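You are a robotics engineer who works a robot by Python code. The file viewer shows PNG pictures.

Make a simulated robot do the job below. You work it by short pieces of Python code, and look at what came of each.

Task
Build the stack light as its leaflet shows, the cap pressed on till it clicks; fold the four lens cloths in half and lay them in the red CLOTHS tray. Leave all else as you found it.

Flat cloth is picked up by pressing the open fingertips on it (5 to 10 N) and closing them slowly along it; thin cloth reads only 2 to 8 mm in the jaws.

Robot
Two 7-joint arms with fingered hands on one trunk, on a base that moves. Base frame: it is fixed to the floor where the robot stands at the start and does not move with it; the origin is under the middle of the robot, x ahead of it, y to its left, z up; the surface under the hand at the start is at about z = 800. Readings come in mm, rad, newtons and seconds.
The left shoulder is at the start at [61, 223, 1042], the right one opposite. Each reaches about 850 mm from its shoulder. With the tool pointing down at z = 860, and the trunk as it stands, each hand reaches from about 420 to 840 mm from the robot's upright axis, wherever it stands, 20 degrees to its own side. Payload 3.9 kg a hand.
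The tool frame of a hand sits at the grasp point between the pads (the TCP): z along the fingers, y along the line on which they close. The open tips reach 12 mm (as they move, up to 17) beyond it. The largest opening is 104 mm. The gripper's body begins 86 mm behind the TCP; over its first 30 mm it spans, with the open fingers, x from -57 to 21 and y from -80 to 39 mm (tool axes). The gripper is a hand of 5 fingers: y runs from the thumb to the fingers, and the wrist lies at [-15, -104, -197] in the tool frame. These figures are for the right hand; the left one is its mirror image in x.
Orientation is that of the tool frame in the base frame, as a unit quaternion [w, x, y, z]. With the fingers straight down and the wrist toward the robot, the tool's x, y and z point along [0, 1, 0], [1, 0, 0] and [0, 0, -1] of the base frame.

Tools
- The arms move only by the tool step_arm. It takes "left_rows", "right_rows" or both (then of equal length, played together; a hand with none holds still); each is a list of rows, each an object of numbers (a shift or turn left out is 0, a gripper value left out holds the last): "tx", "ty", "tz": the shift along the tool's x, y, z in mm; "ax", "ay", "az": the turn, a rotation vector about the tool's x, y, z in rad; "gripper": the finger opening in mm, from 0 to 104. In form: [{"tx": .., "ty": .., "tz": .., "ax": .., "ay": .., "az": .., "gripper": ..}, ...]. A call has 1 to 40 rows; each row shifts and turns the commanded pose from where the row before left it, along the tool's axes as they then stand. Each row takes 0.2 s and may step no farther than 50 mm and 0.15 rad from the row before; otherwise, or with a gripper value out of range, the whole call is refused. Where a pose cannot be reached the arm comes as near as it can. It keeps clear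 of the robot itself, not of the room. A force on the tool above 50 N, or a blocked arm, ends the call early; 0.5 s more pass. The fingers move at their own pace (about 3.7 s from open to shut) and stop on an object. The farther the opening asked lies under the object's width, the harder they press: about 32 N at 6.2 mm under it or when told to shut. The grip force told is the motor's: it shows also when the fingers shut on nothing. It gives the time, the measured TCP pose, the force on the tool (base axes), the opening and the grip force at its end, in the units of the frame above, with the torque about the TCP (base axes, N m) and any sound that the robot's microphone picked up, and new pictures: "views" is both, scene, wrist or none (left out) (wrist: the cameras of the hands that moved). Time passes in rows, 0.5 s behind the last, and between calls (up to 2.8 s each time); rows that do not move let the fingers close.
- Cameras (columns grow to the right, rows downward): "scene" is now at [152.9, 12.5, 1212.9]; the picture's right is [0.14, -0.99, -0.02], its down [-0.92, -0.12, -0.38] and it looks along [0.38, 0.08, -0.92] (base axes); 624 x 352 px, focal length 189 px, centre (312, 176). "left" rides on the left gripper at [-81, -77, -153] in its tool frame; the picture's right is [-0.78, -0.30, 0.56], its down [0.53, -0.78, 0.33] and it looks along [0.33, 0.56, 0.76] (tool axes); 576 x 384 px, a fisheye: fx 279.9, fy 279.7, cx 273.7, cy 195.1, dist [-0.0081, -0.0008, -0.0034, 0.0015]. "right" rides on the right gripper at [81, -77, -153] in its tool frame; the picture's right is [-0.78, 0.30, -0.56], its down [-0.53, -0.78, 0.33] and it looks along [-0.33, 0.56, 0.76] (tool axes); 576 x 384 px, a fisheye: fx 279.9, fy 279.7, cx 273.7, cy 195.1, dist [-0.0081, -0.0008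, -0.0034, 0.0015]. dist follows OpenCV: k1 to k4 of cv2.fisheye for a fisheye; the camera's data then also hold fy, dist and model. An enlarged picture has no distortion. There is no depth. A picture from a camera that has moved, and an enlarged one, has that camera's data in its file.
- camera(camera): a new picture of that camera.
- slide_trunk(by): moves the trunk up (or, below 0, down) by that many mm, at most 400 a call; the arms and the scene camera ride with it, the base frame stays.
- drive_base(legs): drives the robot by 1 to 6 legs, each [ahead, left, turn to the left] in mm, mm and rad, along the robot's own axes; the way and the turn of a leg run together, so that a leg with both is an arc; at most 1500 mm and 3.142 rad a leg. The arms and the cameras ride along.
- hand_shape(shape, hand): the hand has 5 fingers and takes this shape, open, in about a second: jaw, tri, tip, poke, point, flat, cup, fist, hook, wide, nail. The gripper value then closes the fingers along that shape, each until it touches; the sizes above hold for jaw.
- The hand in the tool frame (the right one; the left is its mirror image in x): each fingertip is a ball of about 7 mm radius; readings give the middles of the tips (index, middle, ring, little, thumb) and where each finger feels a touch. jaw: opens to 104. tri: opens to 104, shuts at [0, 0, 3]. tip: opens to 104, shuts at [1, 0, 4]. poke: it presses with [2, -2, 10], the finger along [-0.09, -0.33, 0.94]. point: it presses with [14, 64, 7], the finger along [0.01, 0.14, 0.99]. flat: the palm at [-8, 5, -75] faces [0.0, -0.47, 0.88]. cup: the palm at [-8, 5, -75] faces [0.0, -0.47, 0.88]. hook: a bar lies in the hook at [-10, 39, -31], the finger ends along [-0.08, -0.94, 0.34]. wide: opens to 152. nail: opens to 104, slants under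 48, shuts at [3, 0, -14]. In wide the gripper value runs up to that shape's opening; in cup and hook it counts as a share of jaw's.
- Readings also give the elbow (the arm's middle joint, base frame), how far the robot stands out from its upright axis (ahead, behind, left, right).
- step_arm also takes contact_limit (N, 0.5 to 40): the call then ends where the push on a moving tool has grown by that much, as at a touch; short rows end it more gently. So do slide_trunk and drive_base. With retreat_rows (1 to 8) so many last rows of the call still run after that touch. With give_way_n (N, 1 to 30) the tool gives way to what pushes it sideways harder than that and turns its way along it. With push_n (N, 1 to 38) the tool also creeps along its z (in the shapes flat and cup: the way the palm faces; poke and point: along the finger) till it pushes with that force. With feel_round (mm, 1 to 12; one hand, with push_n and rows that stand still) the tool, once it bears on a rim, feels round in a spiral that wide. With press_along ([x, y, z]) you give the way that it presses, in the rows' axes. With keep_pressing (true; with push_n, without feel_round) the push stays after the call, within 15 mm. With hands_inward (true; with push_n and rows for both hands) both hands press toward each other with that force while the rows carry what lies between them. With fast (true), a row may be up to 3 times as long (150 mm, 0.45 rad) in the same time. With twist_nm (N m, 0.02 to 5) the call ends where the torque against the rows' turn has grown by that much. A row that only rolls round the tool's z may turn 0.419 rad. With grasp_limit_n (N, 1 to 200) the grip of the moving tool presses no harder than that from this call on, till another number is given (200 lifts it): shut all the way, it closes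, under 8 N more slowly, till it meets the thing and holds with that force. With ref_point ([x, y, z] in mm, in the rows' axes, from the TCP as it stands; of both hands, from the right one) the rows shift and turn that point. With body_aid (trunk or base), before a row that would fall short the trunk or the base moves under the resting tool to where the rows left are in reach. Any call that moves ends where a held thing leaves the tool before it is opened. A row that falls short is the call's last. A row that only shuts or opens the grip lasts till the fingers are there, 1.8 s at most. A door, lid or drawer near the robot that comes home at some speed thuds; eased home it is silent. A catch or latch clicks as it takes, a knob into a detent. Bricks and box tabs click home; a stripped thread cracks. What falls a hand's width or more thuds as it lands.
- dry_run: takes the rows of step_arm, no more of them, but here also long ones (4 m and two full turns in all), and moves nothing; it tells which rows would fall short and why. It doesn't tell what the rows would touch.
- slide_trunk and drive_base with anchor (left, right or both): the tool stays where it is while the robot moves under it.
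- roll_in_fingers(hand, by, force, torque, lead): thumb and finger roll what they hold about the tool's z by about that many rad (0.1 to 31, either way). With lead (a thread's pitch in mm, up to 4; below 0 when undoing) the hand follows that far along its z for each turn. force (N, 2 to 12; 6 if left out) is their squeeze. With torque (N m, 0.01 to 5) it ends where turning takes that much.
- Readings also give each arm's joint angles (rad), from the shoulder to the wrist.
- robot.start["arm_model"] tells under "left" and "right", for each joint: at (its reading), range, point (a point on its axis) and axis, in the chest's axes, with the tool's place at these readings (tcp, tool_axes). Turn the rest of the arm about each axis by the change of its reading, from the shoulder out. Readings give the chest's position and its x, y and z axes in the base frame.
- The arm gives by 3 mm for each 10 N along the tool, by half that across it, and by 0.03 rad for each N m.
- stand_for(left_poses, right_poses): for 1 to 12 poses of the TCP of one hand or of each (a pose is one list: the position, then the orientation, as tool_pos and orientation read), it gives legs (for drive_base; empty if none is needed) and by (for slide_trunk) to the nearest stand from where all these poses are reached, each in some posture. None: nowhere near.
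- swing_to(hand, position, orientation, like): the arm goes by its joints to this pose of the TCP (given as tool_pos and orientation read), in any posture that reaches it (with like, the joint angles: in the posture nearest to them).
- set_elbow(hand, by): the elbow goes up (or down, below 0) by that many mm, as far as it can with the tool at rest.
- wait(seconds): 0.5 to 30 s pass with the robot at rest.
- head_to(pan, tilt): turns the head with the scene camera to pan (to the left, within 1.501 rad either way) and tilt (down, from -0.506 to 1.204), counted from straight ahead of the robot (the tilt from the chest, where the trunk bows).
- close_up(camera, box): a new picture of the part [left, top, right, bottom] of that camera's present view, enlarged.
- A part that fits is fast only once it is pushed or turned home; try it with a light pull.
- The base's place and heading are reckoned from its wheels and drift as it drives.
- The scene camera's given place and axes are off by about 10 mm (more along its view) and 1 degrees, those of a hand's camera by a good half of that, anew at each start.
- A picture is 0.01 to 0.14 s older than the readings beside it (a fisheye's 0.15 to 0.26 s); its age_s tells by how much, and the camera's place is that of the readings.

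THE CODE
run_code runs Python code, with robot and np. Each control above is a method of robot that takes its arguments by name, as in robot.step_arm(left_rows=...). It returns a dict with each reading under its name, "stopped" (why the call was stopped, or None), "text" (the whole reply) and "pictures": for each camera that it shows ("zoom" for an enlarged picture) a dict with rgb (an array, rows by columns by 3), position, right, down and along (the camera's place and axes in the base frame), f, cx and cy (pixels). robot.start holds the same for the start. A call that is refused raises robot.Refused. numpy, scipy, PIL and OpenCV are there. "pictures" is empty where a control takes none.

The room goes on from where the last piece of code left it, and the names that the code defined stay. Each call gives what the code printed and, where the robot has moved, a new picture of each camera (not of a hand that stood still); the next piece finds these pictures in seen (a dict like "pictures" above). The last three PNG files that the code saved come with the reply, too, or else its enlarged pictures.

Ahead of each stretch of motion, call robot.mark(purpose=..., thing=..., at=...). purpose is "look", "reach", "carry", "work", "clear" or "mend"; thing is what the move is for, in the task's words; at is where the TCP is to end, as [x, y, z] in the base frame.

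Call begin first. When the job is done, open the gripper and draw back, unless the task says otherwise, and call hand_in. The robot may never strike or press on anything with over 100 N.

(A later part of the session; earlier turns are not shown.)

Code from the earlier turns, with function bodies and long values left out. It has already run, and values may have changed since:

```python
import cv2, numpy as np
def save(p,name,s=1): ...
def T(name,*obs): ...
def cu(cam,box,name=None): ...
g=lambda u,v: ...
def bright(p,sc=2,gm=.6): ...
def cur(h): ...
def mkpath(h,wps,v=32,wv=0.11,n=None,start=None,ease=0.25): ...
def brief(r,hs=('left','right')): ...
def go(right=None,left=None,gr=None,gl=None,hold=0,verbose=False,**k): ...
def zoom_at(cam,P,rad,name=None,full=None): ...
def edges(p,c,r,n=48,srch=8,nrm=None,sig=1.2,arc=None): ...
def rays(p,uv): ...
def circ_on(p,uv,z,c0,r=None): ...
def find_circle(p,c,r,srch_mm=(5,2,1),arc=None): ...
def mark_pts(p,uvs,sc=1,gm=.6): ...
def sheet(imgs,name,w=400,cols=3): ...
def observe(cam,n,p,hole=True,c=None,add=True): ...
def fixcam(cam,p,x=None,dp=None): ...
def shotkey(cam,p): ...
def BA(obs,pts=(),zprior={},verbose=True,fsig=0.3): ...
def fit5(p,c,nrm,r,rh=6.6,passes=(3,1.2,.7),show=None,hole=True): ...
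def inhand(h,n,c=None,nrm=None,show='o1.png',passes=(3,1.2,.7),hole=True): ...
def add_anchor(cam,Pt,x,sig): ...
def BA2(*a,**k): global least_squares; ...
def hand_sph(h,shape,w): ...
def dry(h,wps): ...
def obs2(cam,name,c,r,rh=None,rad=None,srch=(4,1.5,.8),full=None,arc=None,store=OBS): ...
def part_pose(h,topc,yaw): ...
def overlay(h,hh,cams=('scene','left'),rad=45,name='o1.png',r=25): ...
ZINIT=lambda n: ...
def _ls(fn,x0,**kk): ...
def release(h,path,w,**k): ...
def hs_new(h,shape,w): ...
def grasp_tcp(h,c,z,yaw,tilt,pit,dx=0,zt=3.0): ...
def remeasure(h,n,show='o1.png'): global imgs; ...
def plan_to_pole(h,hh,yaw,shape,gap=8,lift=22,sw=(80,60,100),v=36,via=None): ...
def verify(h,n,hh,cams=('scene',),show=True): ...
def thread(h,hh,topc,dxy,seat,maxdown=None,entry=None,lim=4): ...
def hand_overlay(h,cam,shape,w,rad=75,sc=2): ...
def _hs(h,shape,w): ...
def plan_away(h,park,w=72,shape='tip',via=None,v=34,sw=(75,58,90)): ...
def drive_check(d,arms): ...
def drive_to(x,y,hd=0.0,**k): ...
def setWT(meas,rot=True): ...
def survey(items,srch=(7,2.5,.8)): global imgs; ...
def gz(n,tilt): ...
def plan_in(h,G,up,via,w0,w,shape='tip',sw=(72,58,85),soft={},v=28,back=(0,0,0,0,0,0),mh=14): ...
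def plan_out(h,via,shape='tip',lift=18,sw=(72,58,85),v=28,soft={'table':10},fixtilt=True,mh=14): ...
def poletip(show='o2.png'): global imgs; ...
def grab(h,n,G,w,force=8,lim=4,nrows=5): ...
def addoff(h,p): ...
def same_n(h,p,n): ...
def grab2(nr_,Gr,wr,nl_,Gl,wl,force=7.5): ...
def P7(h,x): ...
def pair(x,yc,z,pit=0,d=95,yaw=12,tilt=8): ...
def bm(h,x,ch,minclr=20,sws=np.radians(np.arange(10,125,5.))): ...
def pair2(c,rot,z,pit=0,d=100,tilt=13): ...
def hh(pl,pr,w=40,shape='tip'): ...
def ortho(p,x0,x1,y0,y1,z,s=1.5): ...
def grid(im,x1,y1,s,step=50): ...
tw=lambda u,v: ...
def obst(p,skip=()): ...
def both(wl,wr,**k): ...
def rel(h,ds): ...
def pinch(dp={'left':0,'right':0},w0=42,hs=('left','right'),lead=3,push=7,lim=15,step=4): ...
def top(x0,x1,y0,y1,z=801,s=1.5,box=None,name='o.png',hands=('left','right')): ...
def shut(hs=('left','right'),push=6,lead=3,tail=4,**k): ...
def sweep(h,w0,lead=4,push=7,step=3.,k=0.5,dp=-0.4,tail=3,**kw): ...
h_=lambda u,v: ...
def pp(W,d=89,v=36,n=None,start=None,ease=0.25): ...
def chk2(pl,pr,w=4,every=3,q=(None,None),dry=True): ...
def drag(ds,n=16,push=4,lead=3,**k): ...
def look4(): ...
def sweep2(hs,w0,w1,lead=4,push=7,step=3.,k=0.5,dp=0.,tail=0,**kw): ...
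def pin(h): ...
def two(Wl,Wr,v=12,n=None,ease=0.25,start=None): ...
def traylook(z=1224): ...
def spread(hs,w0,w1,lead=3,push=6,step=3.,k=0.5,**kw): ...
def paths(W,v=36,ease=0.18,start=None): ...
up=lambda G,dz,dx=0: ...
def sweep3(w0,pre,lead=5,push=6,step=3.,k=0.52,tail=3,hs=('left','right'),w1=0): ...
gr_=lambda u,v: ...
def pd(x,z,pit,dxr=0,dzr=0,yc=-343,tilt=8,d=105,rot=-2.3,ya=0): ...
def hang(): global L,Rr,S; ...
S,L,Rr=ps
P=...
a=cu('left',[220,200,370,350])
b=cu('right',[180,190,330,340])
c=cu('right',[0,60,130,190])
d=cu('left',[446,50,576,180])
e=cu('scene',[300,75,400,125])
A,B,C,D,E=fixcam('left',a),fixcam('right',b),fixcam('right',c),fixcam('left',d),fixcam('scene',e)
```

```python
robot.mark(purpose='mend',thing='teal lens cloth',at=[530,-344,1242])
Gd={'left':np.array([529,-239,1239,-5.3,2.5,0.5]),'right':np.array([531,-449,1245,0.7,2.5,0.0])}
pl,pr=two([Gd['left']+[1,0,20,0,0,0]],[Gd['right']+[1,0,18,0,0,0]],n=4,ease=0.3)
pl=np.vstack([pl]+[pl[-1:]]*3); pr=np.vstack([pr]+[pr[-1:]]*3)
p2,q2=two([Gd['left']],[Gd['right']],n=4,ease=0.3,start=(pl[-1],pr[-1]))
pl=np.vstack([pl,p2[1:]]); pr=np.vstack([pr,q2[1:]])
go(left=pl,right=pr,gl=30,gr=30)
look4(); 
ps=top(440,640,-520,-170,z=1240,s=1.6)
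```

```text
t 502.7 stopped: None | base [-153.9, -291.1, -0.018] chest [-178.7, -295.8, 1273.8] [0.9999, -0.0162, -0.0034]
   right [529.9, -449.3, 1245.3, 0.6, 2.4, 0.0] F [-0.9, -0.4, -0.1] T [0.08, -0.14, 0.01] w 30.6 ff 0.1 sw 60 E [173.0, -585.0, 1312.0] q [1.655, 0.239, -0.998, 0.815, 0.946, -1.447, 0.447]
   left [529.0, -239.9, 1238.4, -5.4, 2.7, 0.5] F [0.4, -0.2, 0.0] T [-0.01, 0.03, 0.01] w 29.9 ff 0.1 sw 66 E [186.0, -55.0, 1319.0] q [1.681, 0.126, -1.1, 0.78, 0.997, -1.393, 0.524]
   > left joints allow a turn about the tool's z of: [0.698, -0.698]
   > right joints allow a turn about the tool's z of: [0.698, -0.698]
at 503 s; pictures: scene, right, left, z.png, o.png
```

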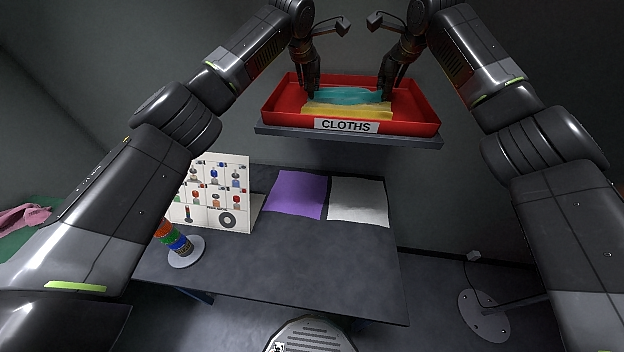

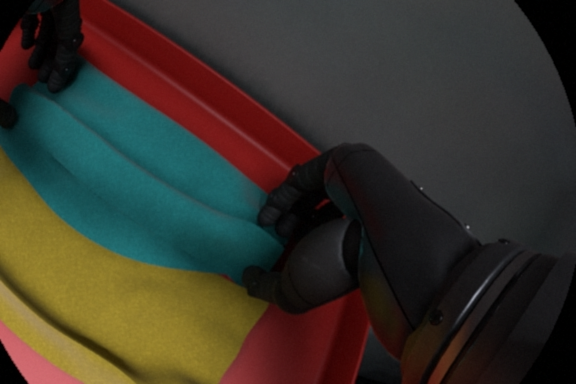

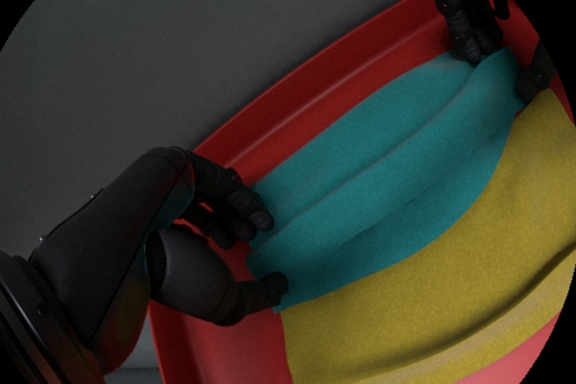

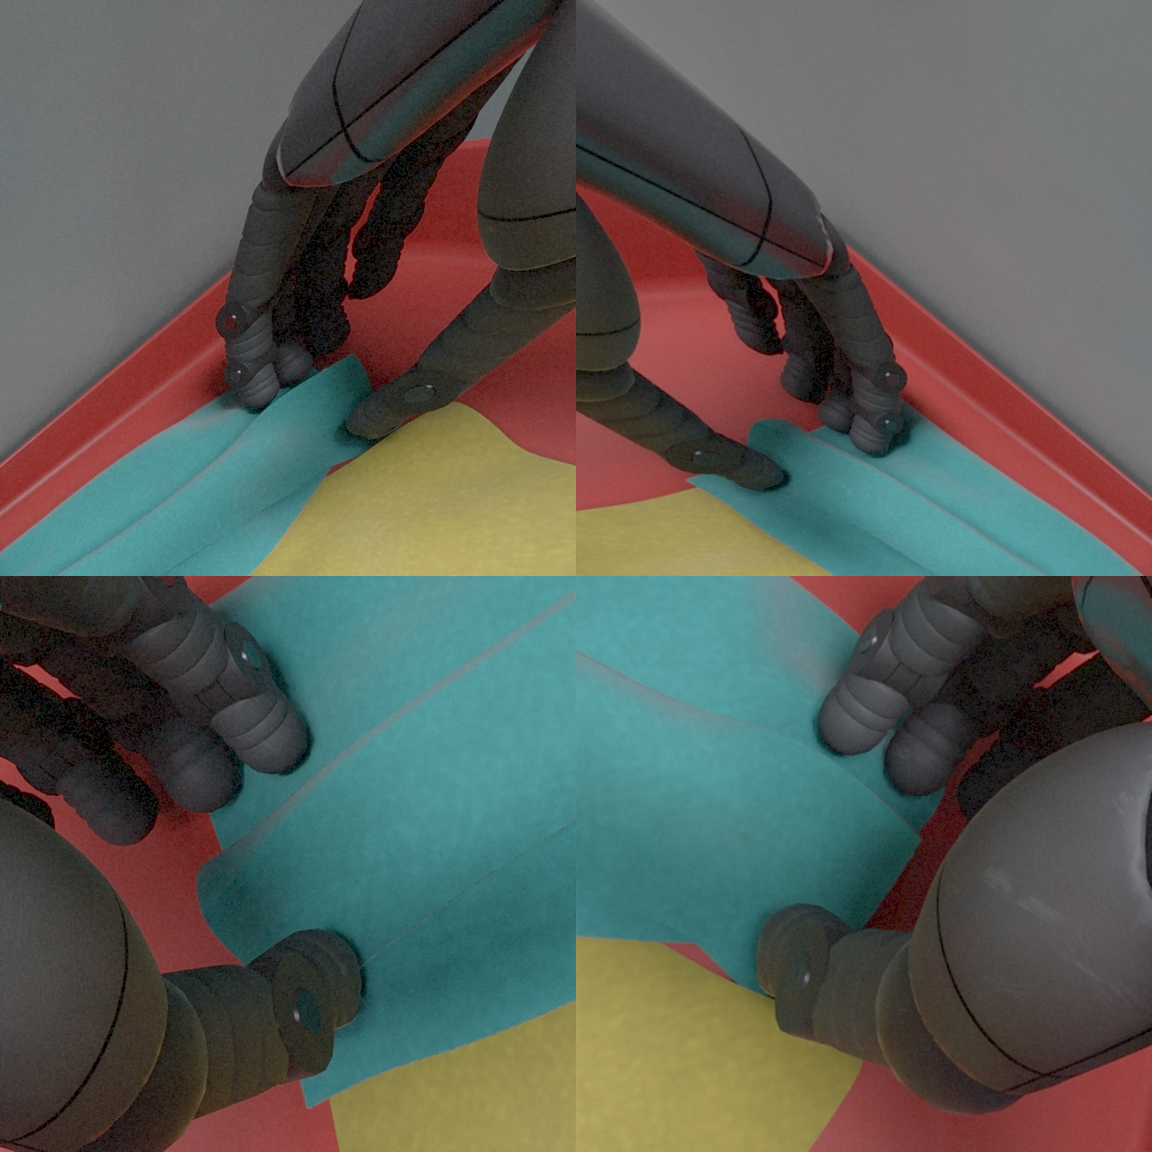

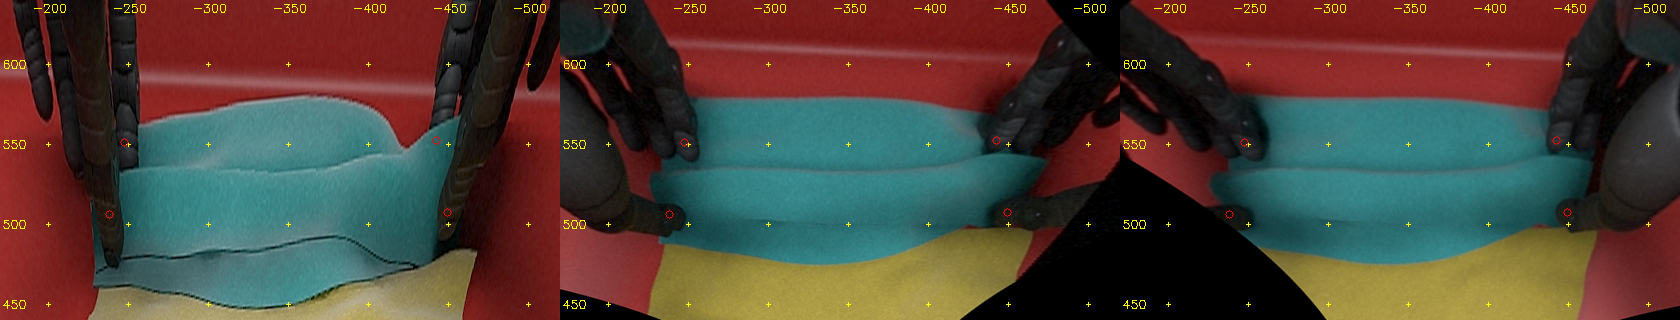

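```python
ws=[26,22,18,14,10,6,2,0,0,0,0]
P={h:rel(h,[[0,0,min(3,0.8*(i+1))*(0.8 if h=='left' else 1),0,0,0] for i in range(len(ws))]) for h in('left','right')}
go(left=P['left'],right=P['right'],gl=ws,gr=ws)
look4()
```

```text
t 506.0 stopped: None | base [-153.9, -291.1, -0.018] chest [-178.7, -295.7, 1273.8] [0.9999, -0.0162, -0.0034]
   left_mean force [1.62, -1.36, -0.56]
   right_mean force [-1.18, 0.17, -0.37]
   right [530.2, -449.2, 1247.8, 0.8, 2.5, -0.1] F [-1.3, 0.9, -0.5] T [0.12, -0.19, 0.03] w 5.3 ff 32.1 sw 60 E [173.0, -584.0, 1314.0] q [1.66, 0.236, -0.998, 0.806, 0.948, -1.447, 0.442]
   left [529.3, -240.8, 1240.4, -5.4, 2.7, 0.6] F [2.3, 0.8, -1.2] T [0.03, -0.02, 0.08] w 1.8 ff 32.2 sw 66 E [185.0, -56.0, 1321.0] q [1.684, 0.12, -1.098, 0.773, 0.997, -1.393, 0.52]
   > left joints allow a turn about the tool's z of: [0.698, -0.698]
   > right joints allow a turn about the tool's z of: [0.698, -0.698]
at 506 s; pictures: scene, right, left, z.png
```

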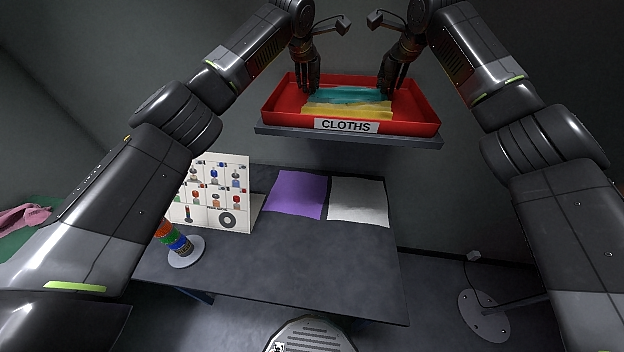

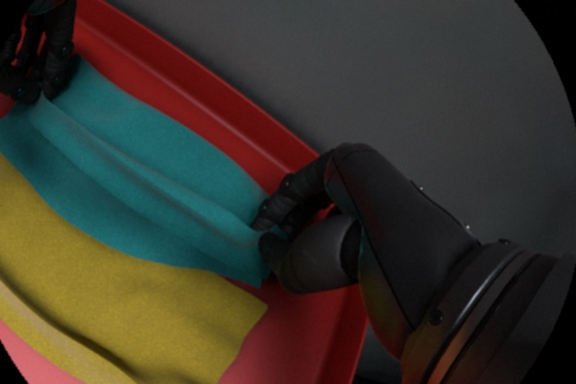

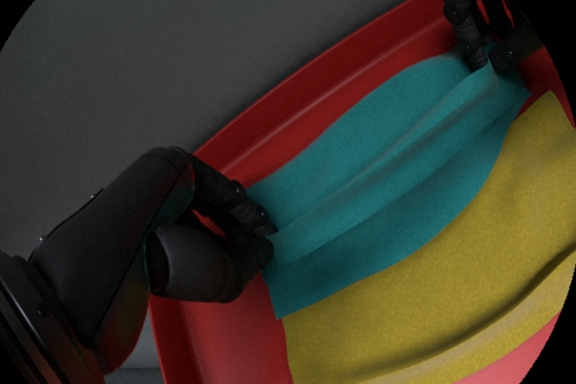

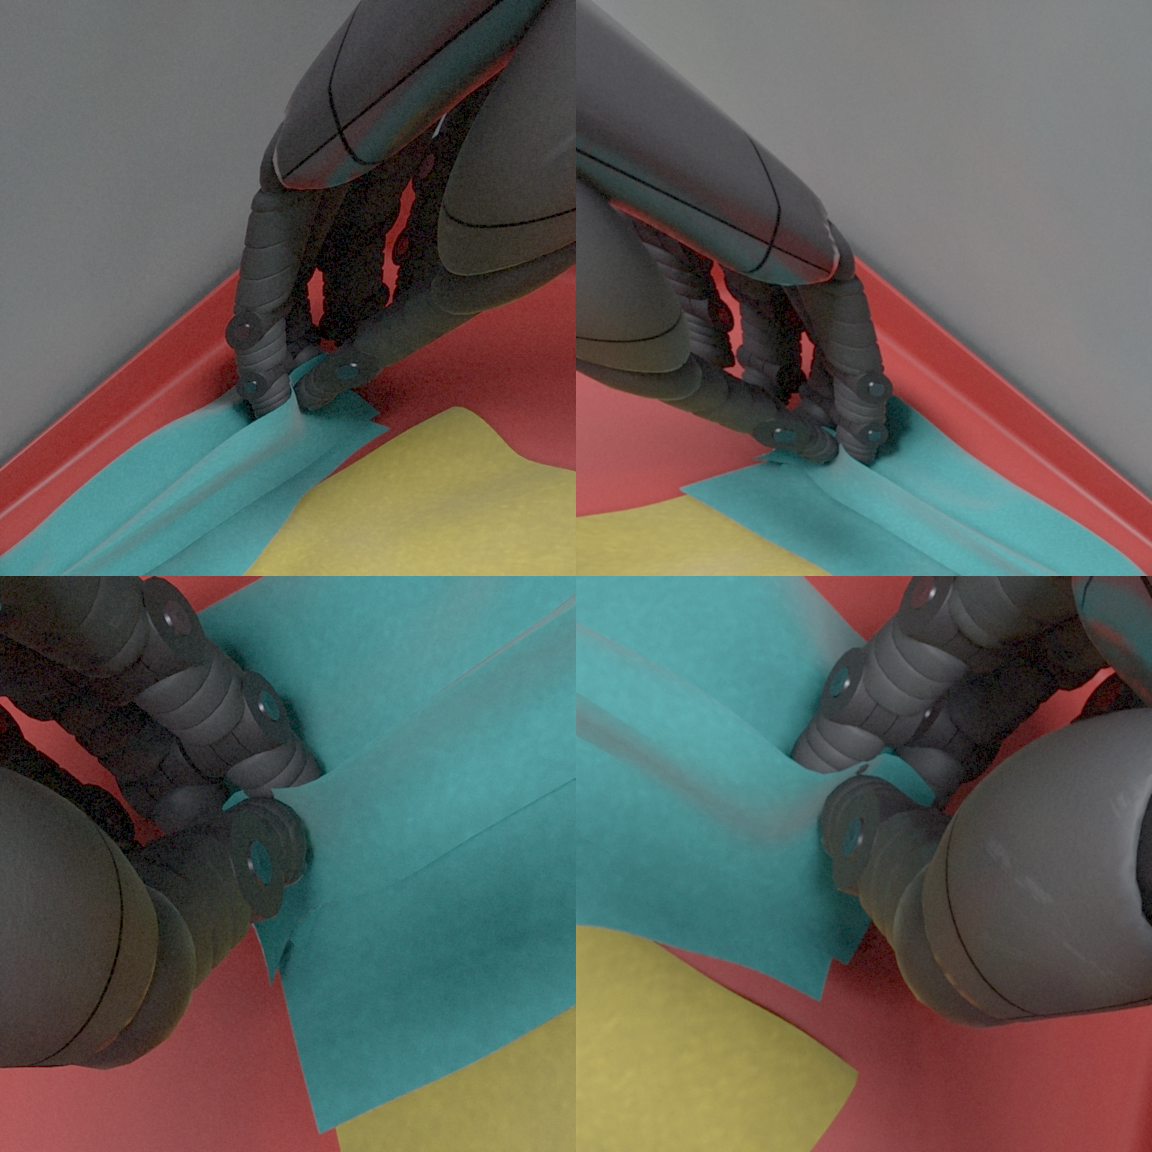

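```python
P={h:mkpath(h,[cur(h)+[4,0,38,0,0,4]],n=5,ease=0.3) for h in('left','right')}
go(left=P['left'],right=P['right'],hold=2)
look4(); e=cu('scene',[300,65,410,125]); save(bright(e,2,.6),'o.png')
```

```text
t 509.1 stopped: None | base [-153.9, -291.1, -0.018] chest [-178.6, -295.6, 1273.8] [0.9999, -0.0162, -0.0035]
   left_mean force [0.13, -2.59, -0.67]
   right_mean force [-0.84, 1.76, -0.45]
   right [534.1, -449.0, 1286.3, 1.0, 2.6, 3.6] F [-0.9, 1.7, -0.6] T [0.08, -0.16, 0.02] w 5.3 ff 32.0 sw 59 E [171.0, -582.0, 1331.0] q [1.712, 0.227, -0.979, 0.791, 0.93, -1.438, 0.429]
   left [533.4, -240.3, 1278.6, -5.3, 2.9, 4.4] F [0.2, -2.1, -0.4] T [-0.03, -0.01, 0.0] w 1.6 ff 32.2 sw 65 E [183.0, -57.0, 1337.0] q [1.735, 0.117, -1.077, 0.763, 0.979, -1.384, 0.513]
   > left joints allow a turn about the tool's z of: [0.698, -0.698]
   > right joints allow a turn about the tool's z of: [0.698, -0.698]
at 511 s; pictures: scene, right, left, z.png, o.png
```

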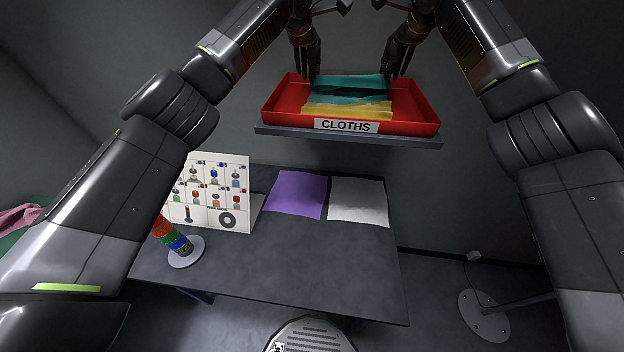

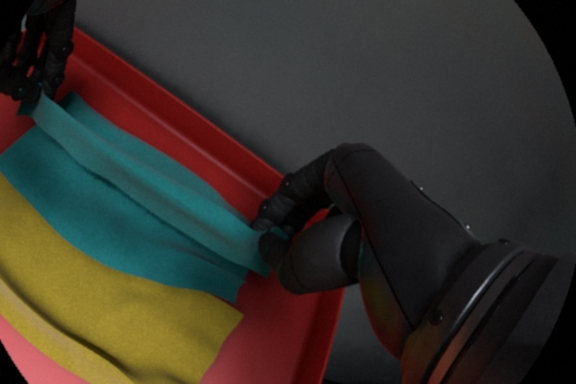

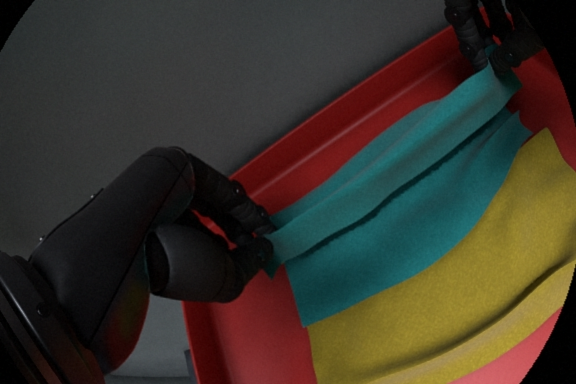

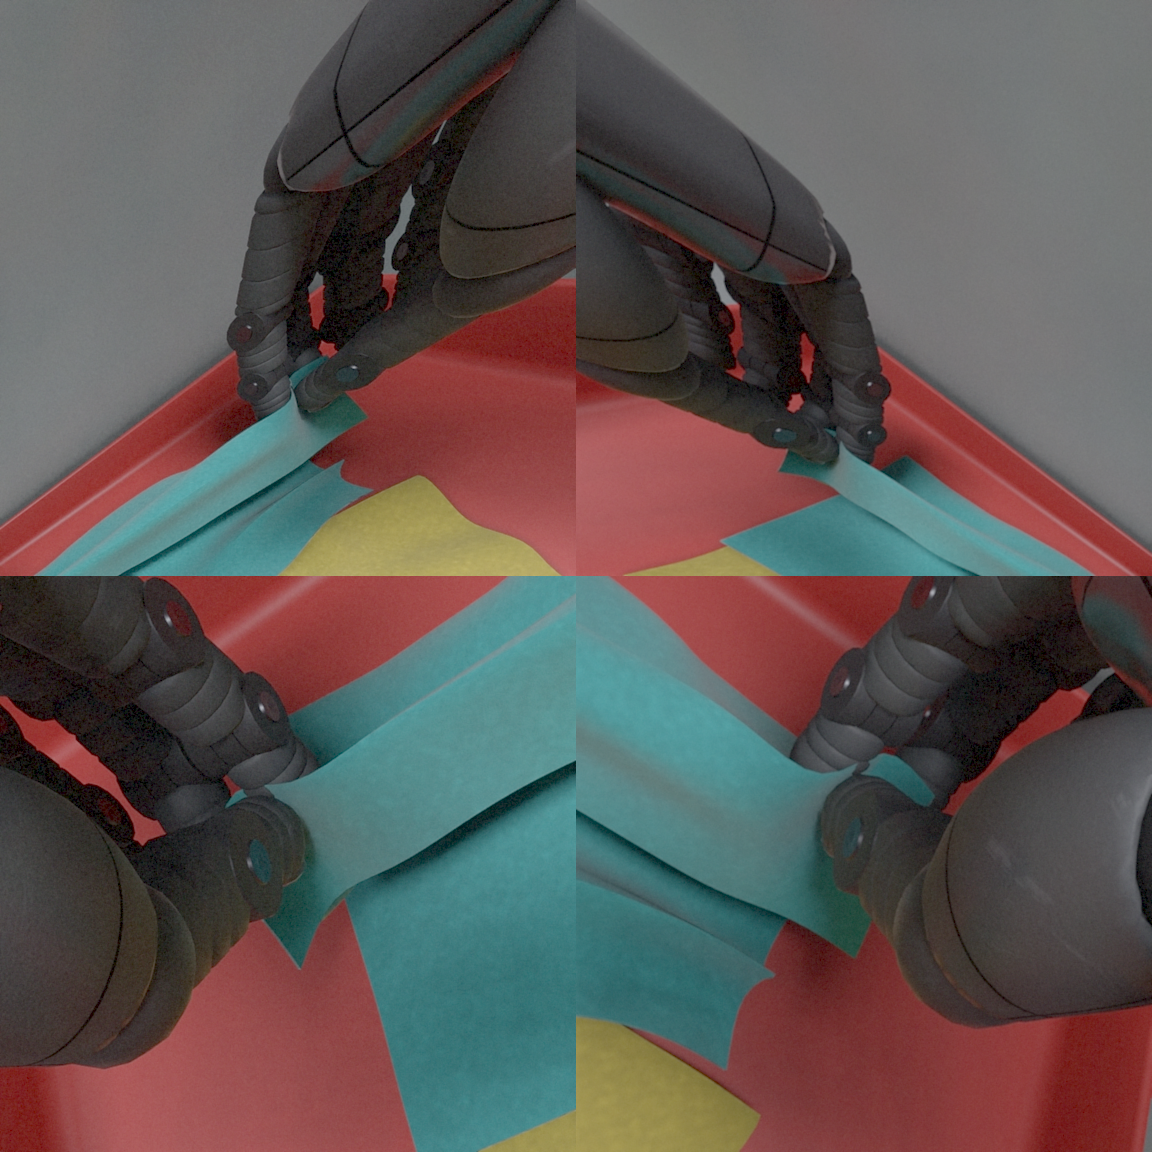

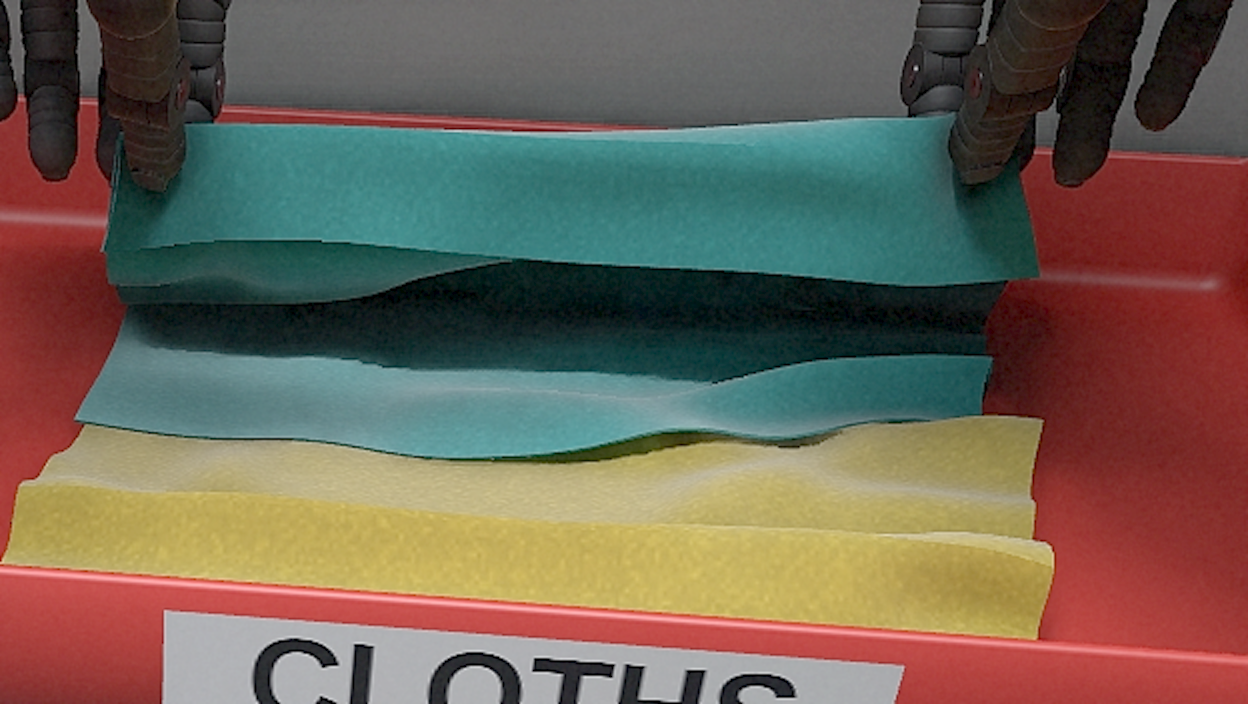

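```python
W=[pd(534,1345,14,4,0,-344,2,104,ya=3),pd(524,1405,22,0,-6,-343,1,104,ya=3),pd(505,1458,27,0,-8,-342,0.5,104,ya=3),pd(462,1468,28,0,-8,-341,0.5,104,ya=3)]
pl,pr=paths(W,v=22,ease=0.2)
q=chk2(pl,pr,4,every=6)
if q[2]:
    go(left=pl,right=pr,hold=4); hang()
```

```text
0 [533, -240, 1279, -5, 3, 4] shelf:46 rim:60 | sw 65 arm rim:87 rim:105 rim:127 | j2 0.52
6 [534, -240, 1382, -5, 1, 19] wall:73 rim:137 | sw 67 arm rim:130 rim:157 rim:188 | j2 0.57
12 [474, -237, 1468, -5, 0, 28] wall:141 rim:216 | sw 70 arm rim:152 rim:208 rim:256 | j6 0.57
13 [466, -237, 1468, -5, 0, 28] wall:149 rim:217 | sw 70 arm rim:152 rim:210 rim:260 | j6 0.55
0 [534, -449, 1286, 1, 3, 4] shelf:54 wall:55 | sw 59 arm rim:82 rim:100 rim:125 | j6 0.57
6 [527, -447, 1378, 1, 1, 19] wall:75 rim:132 | sw 60 arm rim:110 rim:140 rim:175 | j6 0.62
12 [466, -445, 1460, 1, 0, 28] wall:144 rim:208 | sw 62 arm rim:125 rim:183 rim:239 | j6 0.50
13 [458, -445, 1460, 1, 0, 28] wall:152 rim:208 | sw 62 arm rim:125 rim:185 rim:243 | j6 0.48
hands 1.0
every row is in reach
t 517.3 stopped: None | base [-153.9, -291.1, -0.018] chest [-179.7, -295.7, 1273.1] [0.9999, -0.0162, -0.0026]
   left_mean force [0.26, -1.54, -0.95]
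   right_mean force [-0.41, 1.01, -0.28]
   right [456.4, -444.0, 1459.1, 0.4, 0.4, 28.3] F [-0.3, 0.9, -0.2] T [0.09, -0.07, 0.08] w 4.1 ff 32.2 sw 63 E [142.0, -640.0, 1375.0] q [1.869, 0.414, -0.965, 1.33, 0.82, -1.518, 0.682]
   left [464.9, -237.7, 1467.7, -5.4, -0.0, 27.9] F [0.5, -1.5, -0.9] T [0.0, -0.05, 0.01] w 1.4 ff 32.2 sw 72 E [155.0, -6.0, 1401.9] q [1.955, 0.272, -1.072, 1.196, 0.873, -1.457, 0.723]
   > left joints allow a turn about the tool's z of: [1.222, -1.222]
   > right joints allow a turn about the tool's z of: [1.396, -1.396]
at 518 s; pictures: scene, right, left, o.png, z.png
```

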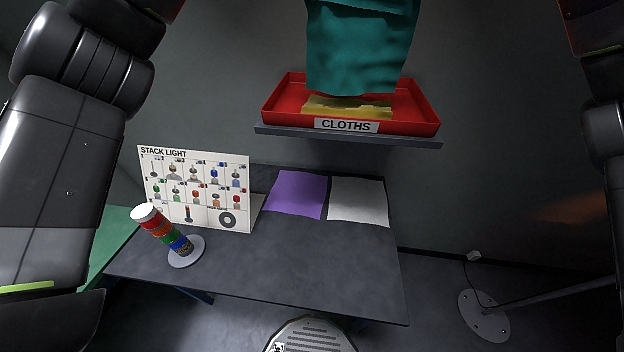

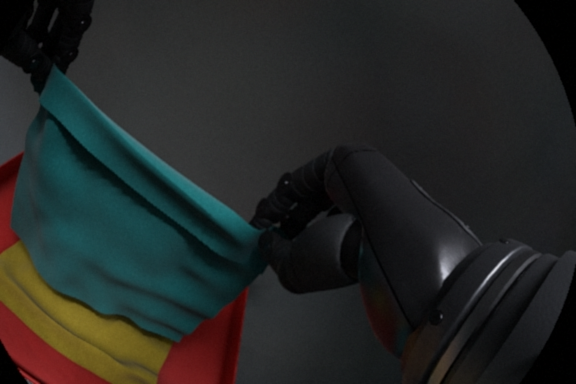

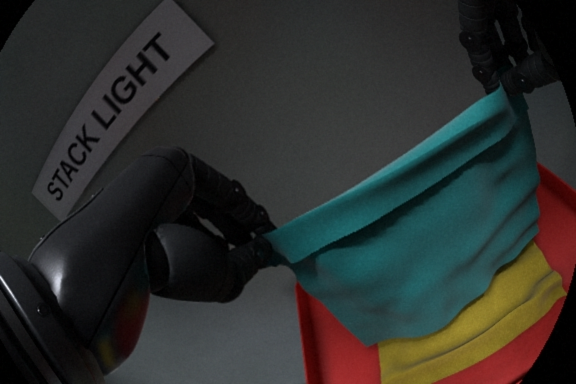

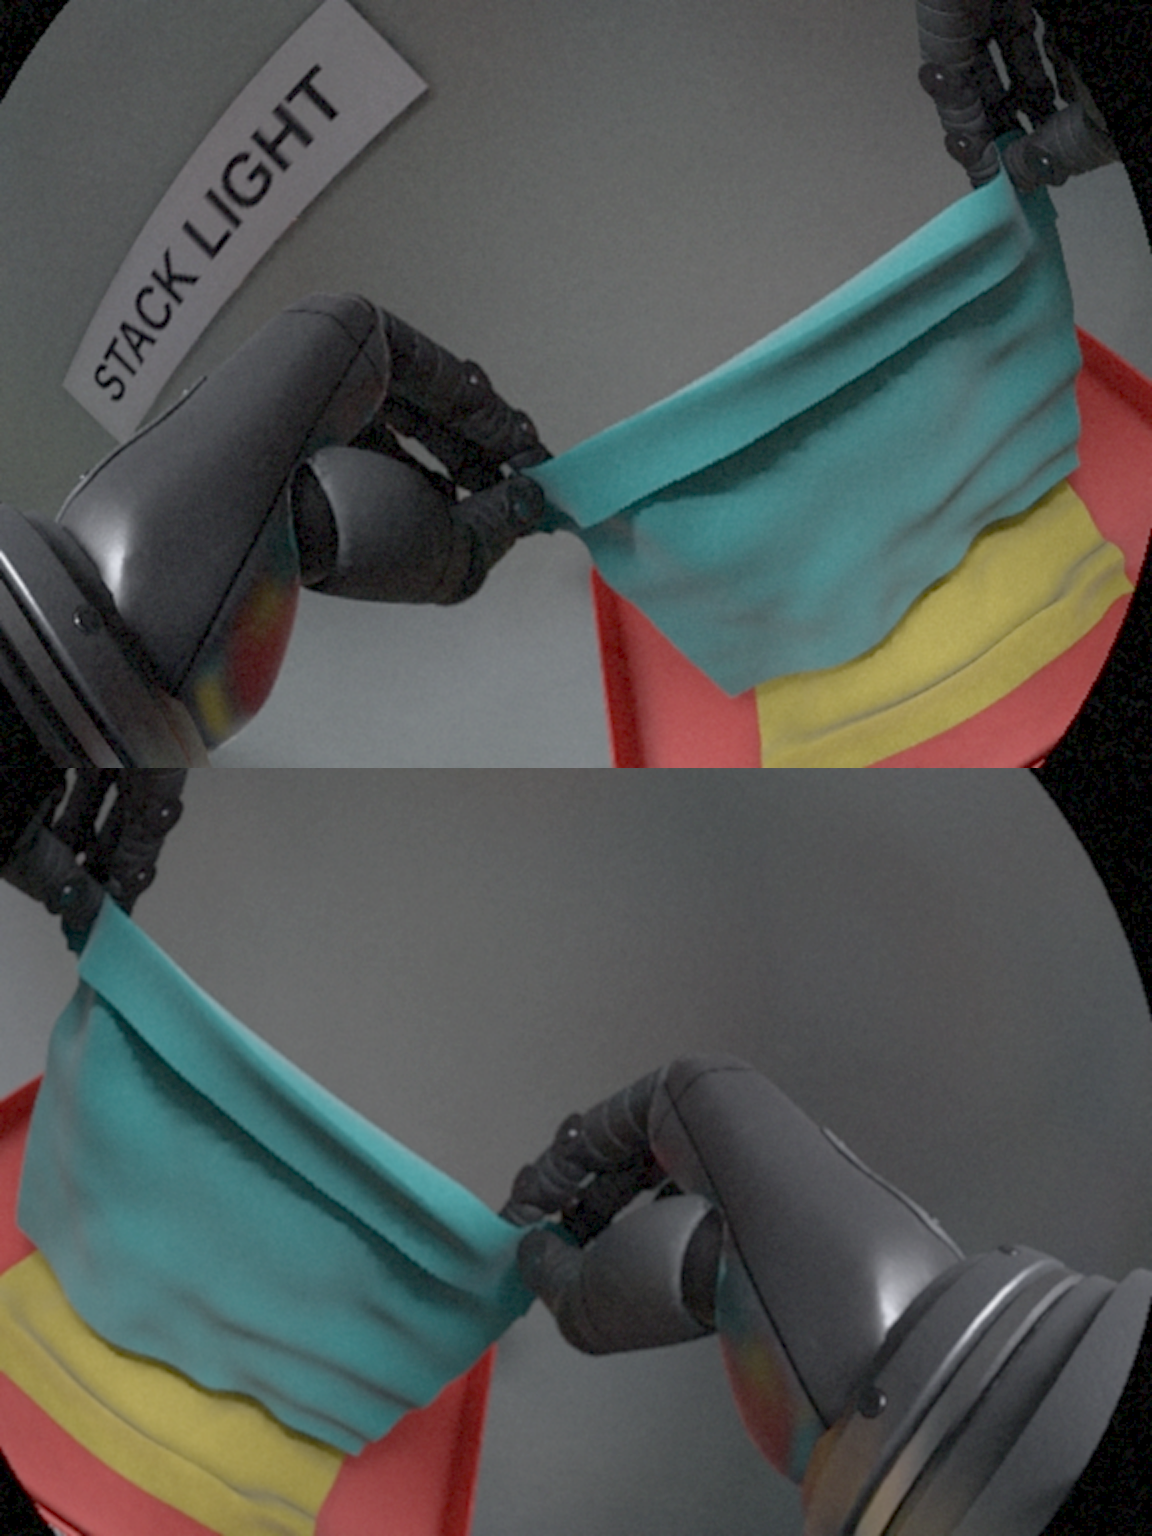

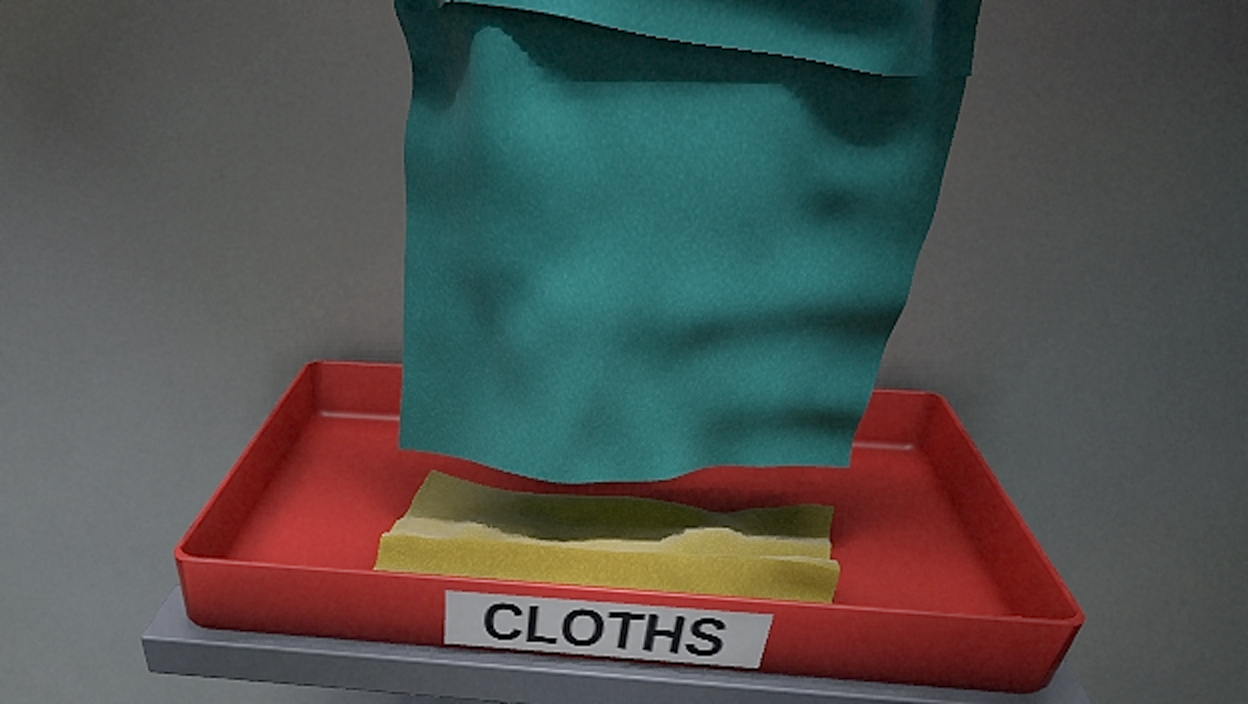

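```python
T('BL',(L,g(733,698)),(Rr,gr_(17,1224)),(S,g(399,448)))
T('BR',(L,g(1079,466)),(Rr,gr_(359,1456)),(S,g(850,467)))
T('hemR',(L,g(1057,217)),(S,g(970,75)))
print(pin('left'),pin('right'))
look4()
```

```text
BL [ 468. -224. 1270.] [0.7 0.3 0.5]
BR [ 457. -462. 1274.] [1.9 1.1 0.9]
hemR [ 462. -462. 1430.] [0.4 0.4]
[ 469.76753474 -236.90695519 1468.89244938] [ 462.65658891 -443.84995392 1461.45440149]
at 520 s; pictures: z.png
```

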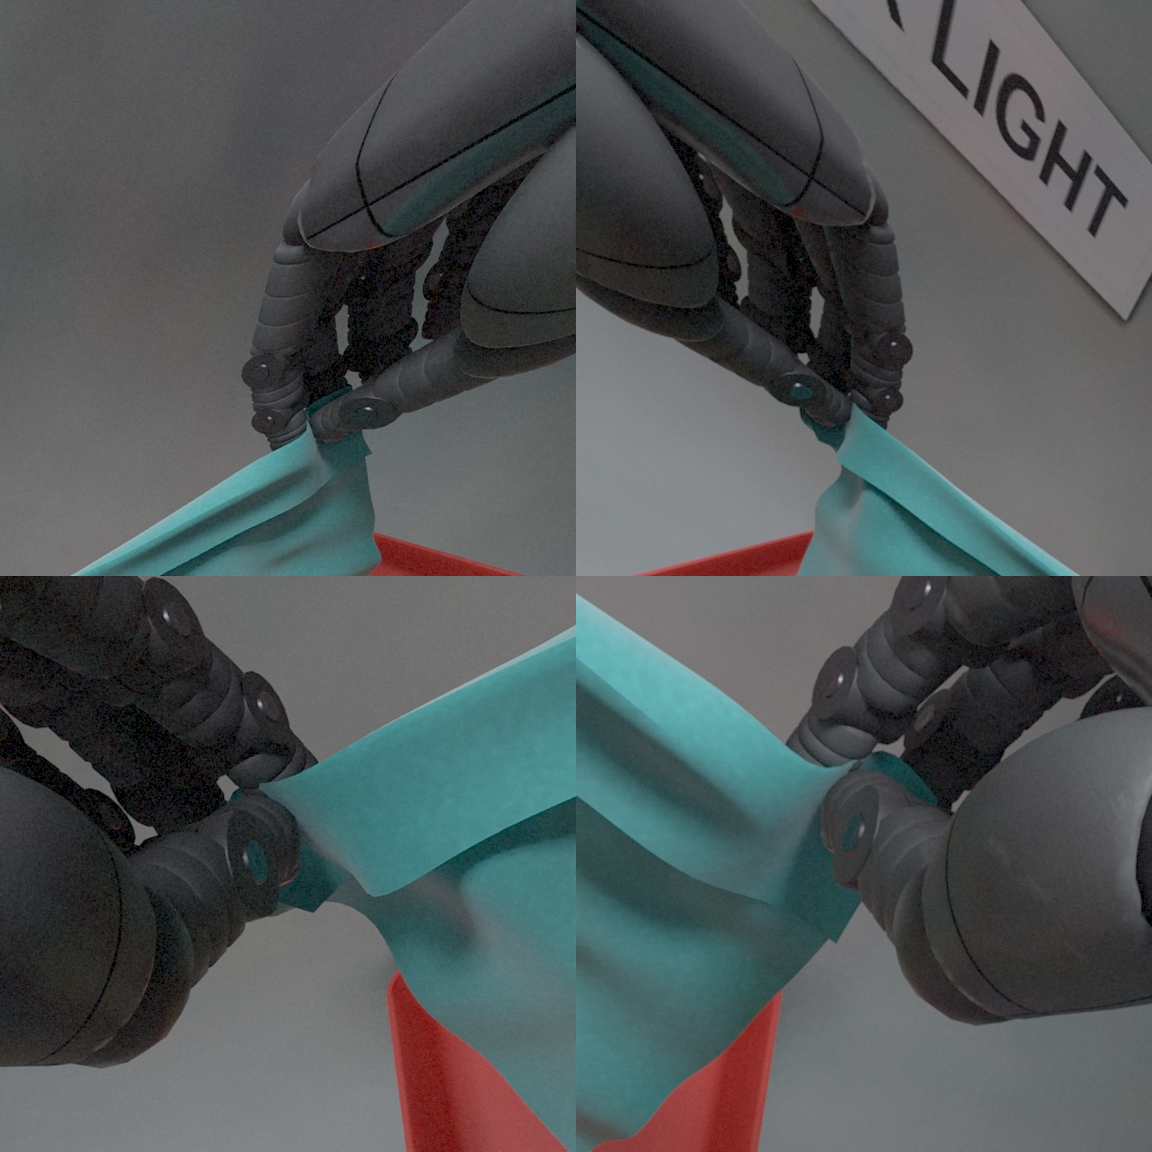

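```python
k=dict(tilt=1.5,d=104,ya=3)
W=[pd(456,1446,29,0,-11,-342,**k),pd(474,1420,30,0,-12,-343,**k),pd(510,1385,30,0,-12,-344,**k),pd(552,1345,30,0,-12,-345,**k),pd(591,1308,28,0,-12,-346,**k),
   pd(586,1303,23,1,-12,-346,**k),pd(562,1296,11,5,-11,-345,**k),pd(540,1283,-2,8,-9,-344,**k)]
pl,pr=paths(W,v=12,ease=0.12)
q=chk2(pl,pr,4,every=3)
robot.mark(purpose='work',thing='teal lens cloth',at=[543,-345,1280])
```

```text
0 [465, -238, 1468, -5, 0, 28] wall:150 rim:217 | sw 72 arm rim:155 rim:214 rim:262 | j6 0.56
3 [460, -238, 1450, -5, 1, 29] wall:156 rim:200 | sw 71 arm rim:149 rim:208 rim:252 | j6 0.56
6 [476, -239, 1422, -5, 2, 30] wall:141 rim:175 | sw 72 arm shelf:140 rim:185 rim:226 | j6 0.62
9 [500, -240, 1398, -5, 2, 30] wall:117 rim:153 | sw 72 arm rim:125 rim:164 rim:200 | j6 0.69
12 [525, -240, 1374, -5, 2, 30] wall:92 rim:133 | sw 71 arm rim:107 rim:142 rim:174 | j2 0.71
15 [550, -241, 1351, -5, 2, 30] wall:67 rim:106 | sw 71 arm rim:90 rim:119 rim:148 | j2 0.68
18 [579, -242, 1327, -5, 2, 30] wall:37 rim:70 | sw 70 arm rim:74 rim:96 rim:122 | j2 0.62
21 [593, -242, 1305, -5, 2, 25] wall:20 rim:43 | sw 69 arm rim:69 rim:88 rim:110 | j2 0.56
24 [561, -241, 1294, -5, 2, 8] wall:37 rim:57 | sw 67 arm rim:103 rim:116 rim:130 | j2 0.42
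27 [ 544. -240. 1283.   -5.    2.   -2.] OUT OF REACH
0 [456, -444, 1459, 0, 0, 28] wall:154 rim:207 | sw 64 arm rim:128 rim:189 rim:245 | j6 0.49
3 [452, -446, 1439, 1, 1, 29] wall:159 rim:188 | sw 63 arm rim:124 rim:186 rim:235 | j6 0.50
6 [468, -447, 1410, 1, 2, 30] wall:144 rim:161 | sw 64 arm shelf:116 rim:165 rim:210 | j6 0.57
9 [492, -448, 1386, 1, 2, 30] wall:120 rim:139 | sw 64 arm rim:105 rim:145 rim:183 | j6 0.64
12 [517, -448, 1362, 1, 2, 30] wall:95 rim:120 | sw 64 arm rim:88 rim:123 rim:158 | j6 0.72
15 [542, -449, 1339, 1, 2, 30] wall:70 rim:97 | sw 64 arm rim:72 rim:100 rim:132 | j6 0.81
18 [571, -450, 1315, 1, 2, 30] wall:40 rim:60 | sw 64 arm rim:54 rim:77 rim:107 | j2 0.77
21 [585, -450, 1293, 1, 2, 25] wall:22 rim:33 | sw 63 arm rim:48 rim:68 rim:95 | j2 0.71
24 [558, -449, 1283, 1, 2, 8] wall:34 rim:46 | sw 61 arm rim:78 rim:94 rim:117 | j2 0.59
27 [544, -448, 1274, 1, 2, -2] shelf:41 wall:42 | sw 60 arm rim:106 rim:113 rim:122 | j4 0.32
hands -2.0
every row is in reach
at 520 s; pictures: scene
```

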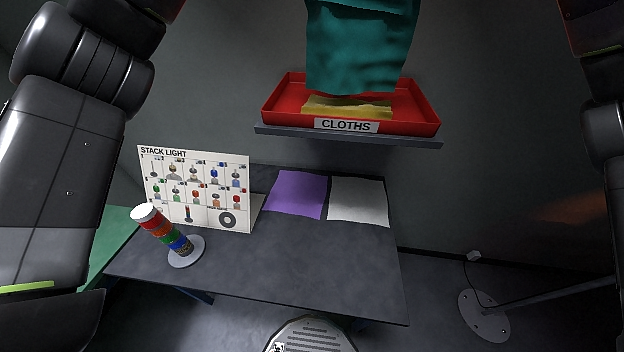

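```python
k=dict(tilt=2,d=104,ya=3)
W=[pd(456,1446,29,0,-11,-342,**k),pd(474,1420,30,0,-12,-343,**k),pd(510,1385,30,0,-12,-344,**k),pd(552,1345,30,0,-12,-345,**k),pd(591,1308,28,0,-12,-346,**k),
   pd(586,1303,23,1,-12,-346,**k),pd(562,1296,12,5,-11,-345,**k),pd(538,1280,2,8,-8,-344,**k)]
pl,pr=paths(W,v=12,ease=0.12)
q=chk2(pl,pr,4,every=27)
if q[2]:
    go(left=pl,right=pr,hold=2)
    ps=traylook(1232)
```

```text
0 [465, -238, 1468, -5, 0, 28] wall:150 rim:217 | sw 72 arm rim:155 rim:214 rim:262 | j6 0.56
27 [542, -240, 1280, -5, 2, 2] shelf:48 wall:51 | sw 66 arm rim:103 rim:115 rim:129 | j2 0.42
0 [456, -444, 1459, 0, 0, 28] wall:154 rim:207 | sw 64 arm rim:128 rim:189 rim:245 | j6 0.49
27 [542, -448, 1272, 1, 2, 2] shelf:40 wall:46 | sw 61 arm rim:81 rim:96 rim:117 | j2 0.58
hands -2.0
every row is in reach
t 525.6 stopped: None | base [-153.9, -291.1, -0.018] chest [-178.6, -295.8, 1274.1] [0.9999, -0.0162, -0.0035]
   left_mean force [0.43, -1.51, -1.48]
   right_mean force [-0.73, 0.85, -0.39]
   right [542.7, -448.9, 1272.0, 0.9, 2.0, 2.0] F [-0.8, 0.7, -0.4] T [0.13, -0.13, 0.04] w 3.9 ff 32.0 sw 59 E [173.0, -568.0, 1332.0] q [1.716, 0.185, -0.99, 0.689, 0.934, -1.412, 0.386]
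   left [543.8, -241.5, 1280.8, -5.5, 2.4, 2.3] F [0.3, -1.5, -1.5] T [-0.01, -0.05, 0.01] w 0.9 ff 32.0 sw 64 E [179.0, -88.0, 1352.0] q [1.78, 0.023, -1.059, 0.543, 0.991, -1.36, 0.403]
   > left joints allow a turn about the tool's z of: [0.349, -0.349]
   > right joints allow a turn about the tool's z of: [0.698, -0.524]
at 526 s; pictures: scene, right, left, z.png, o.png
```

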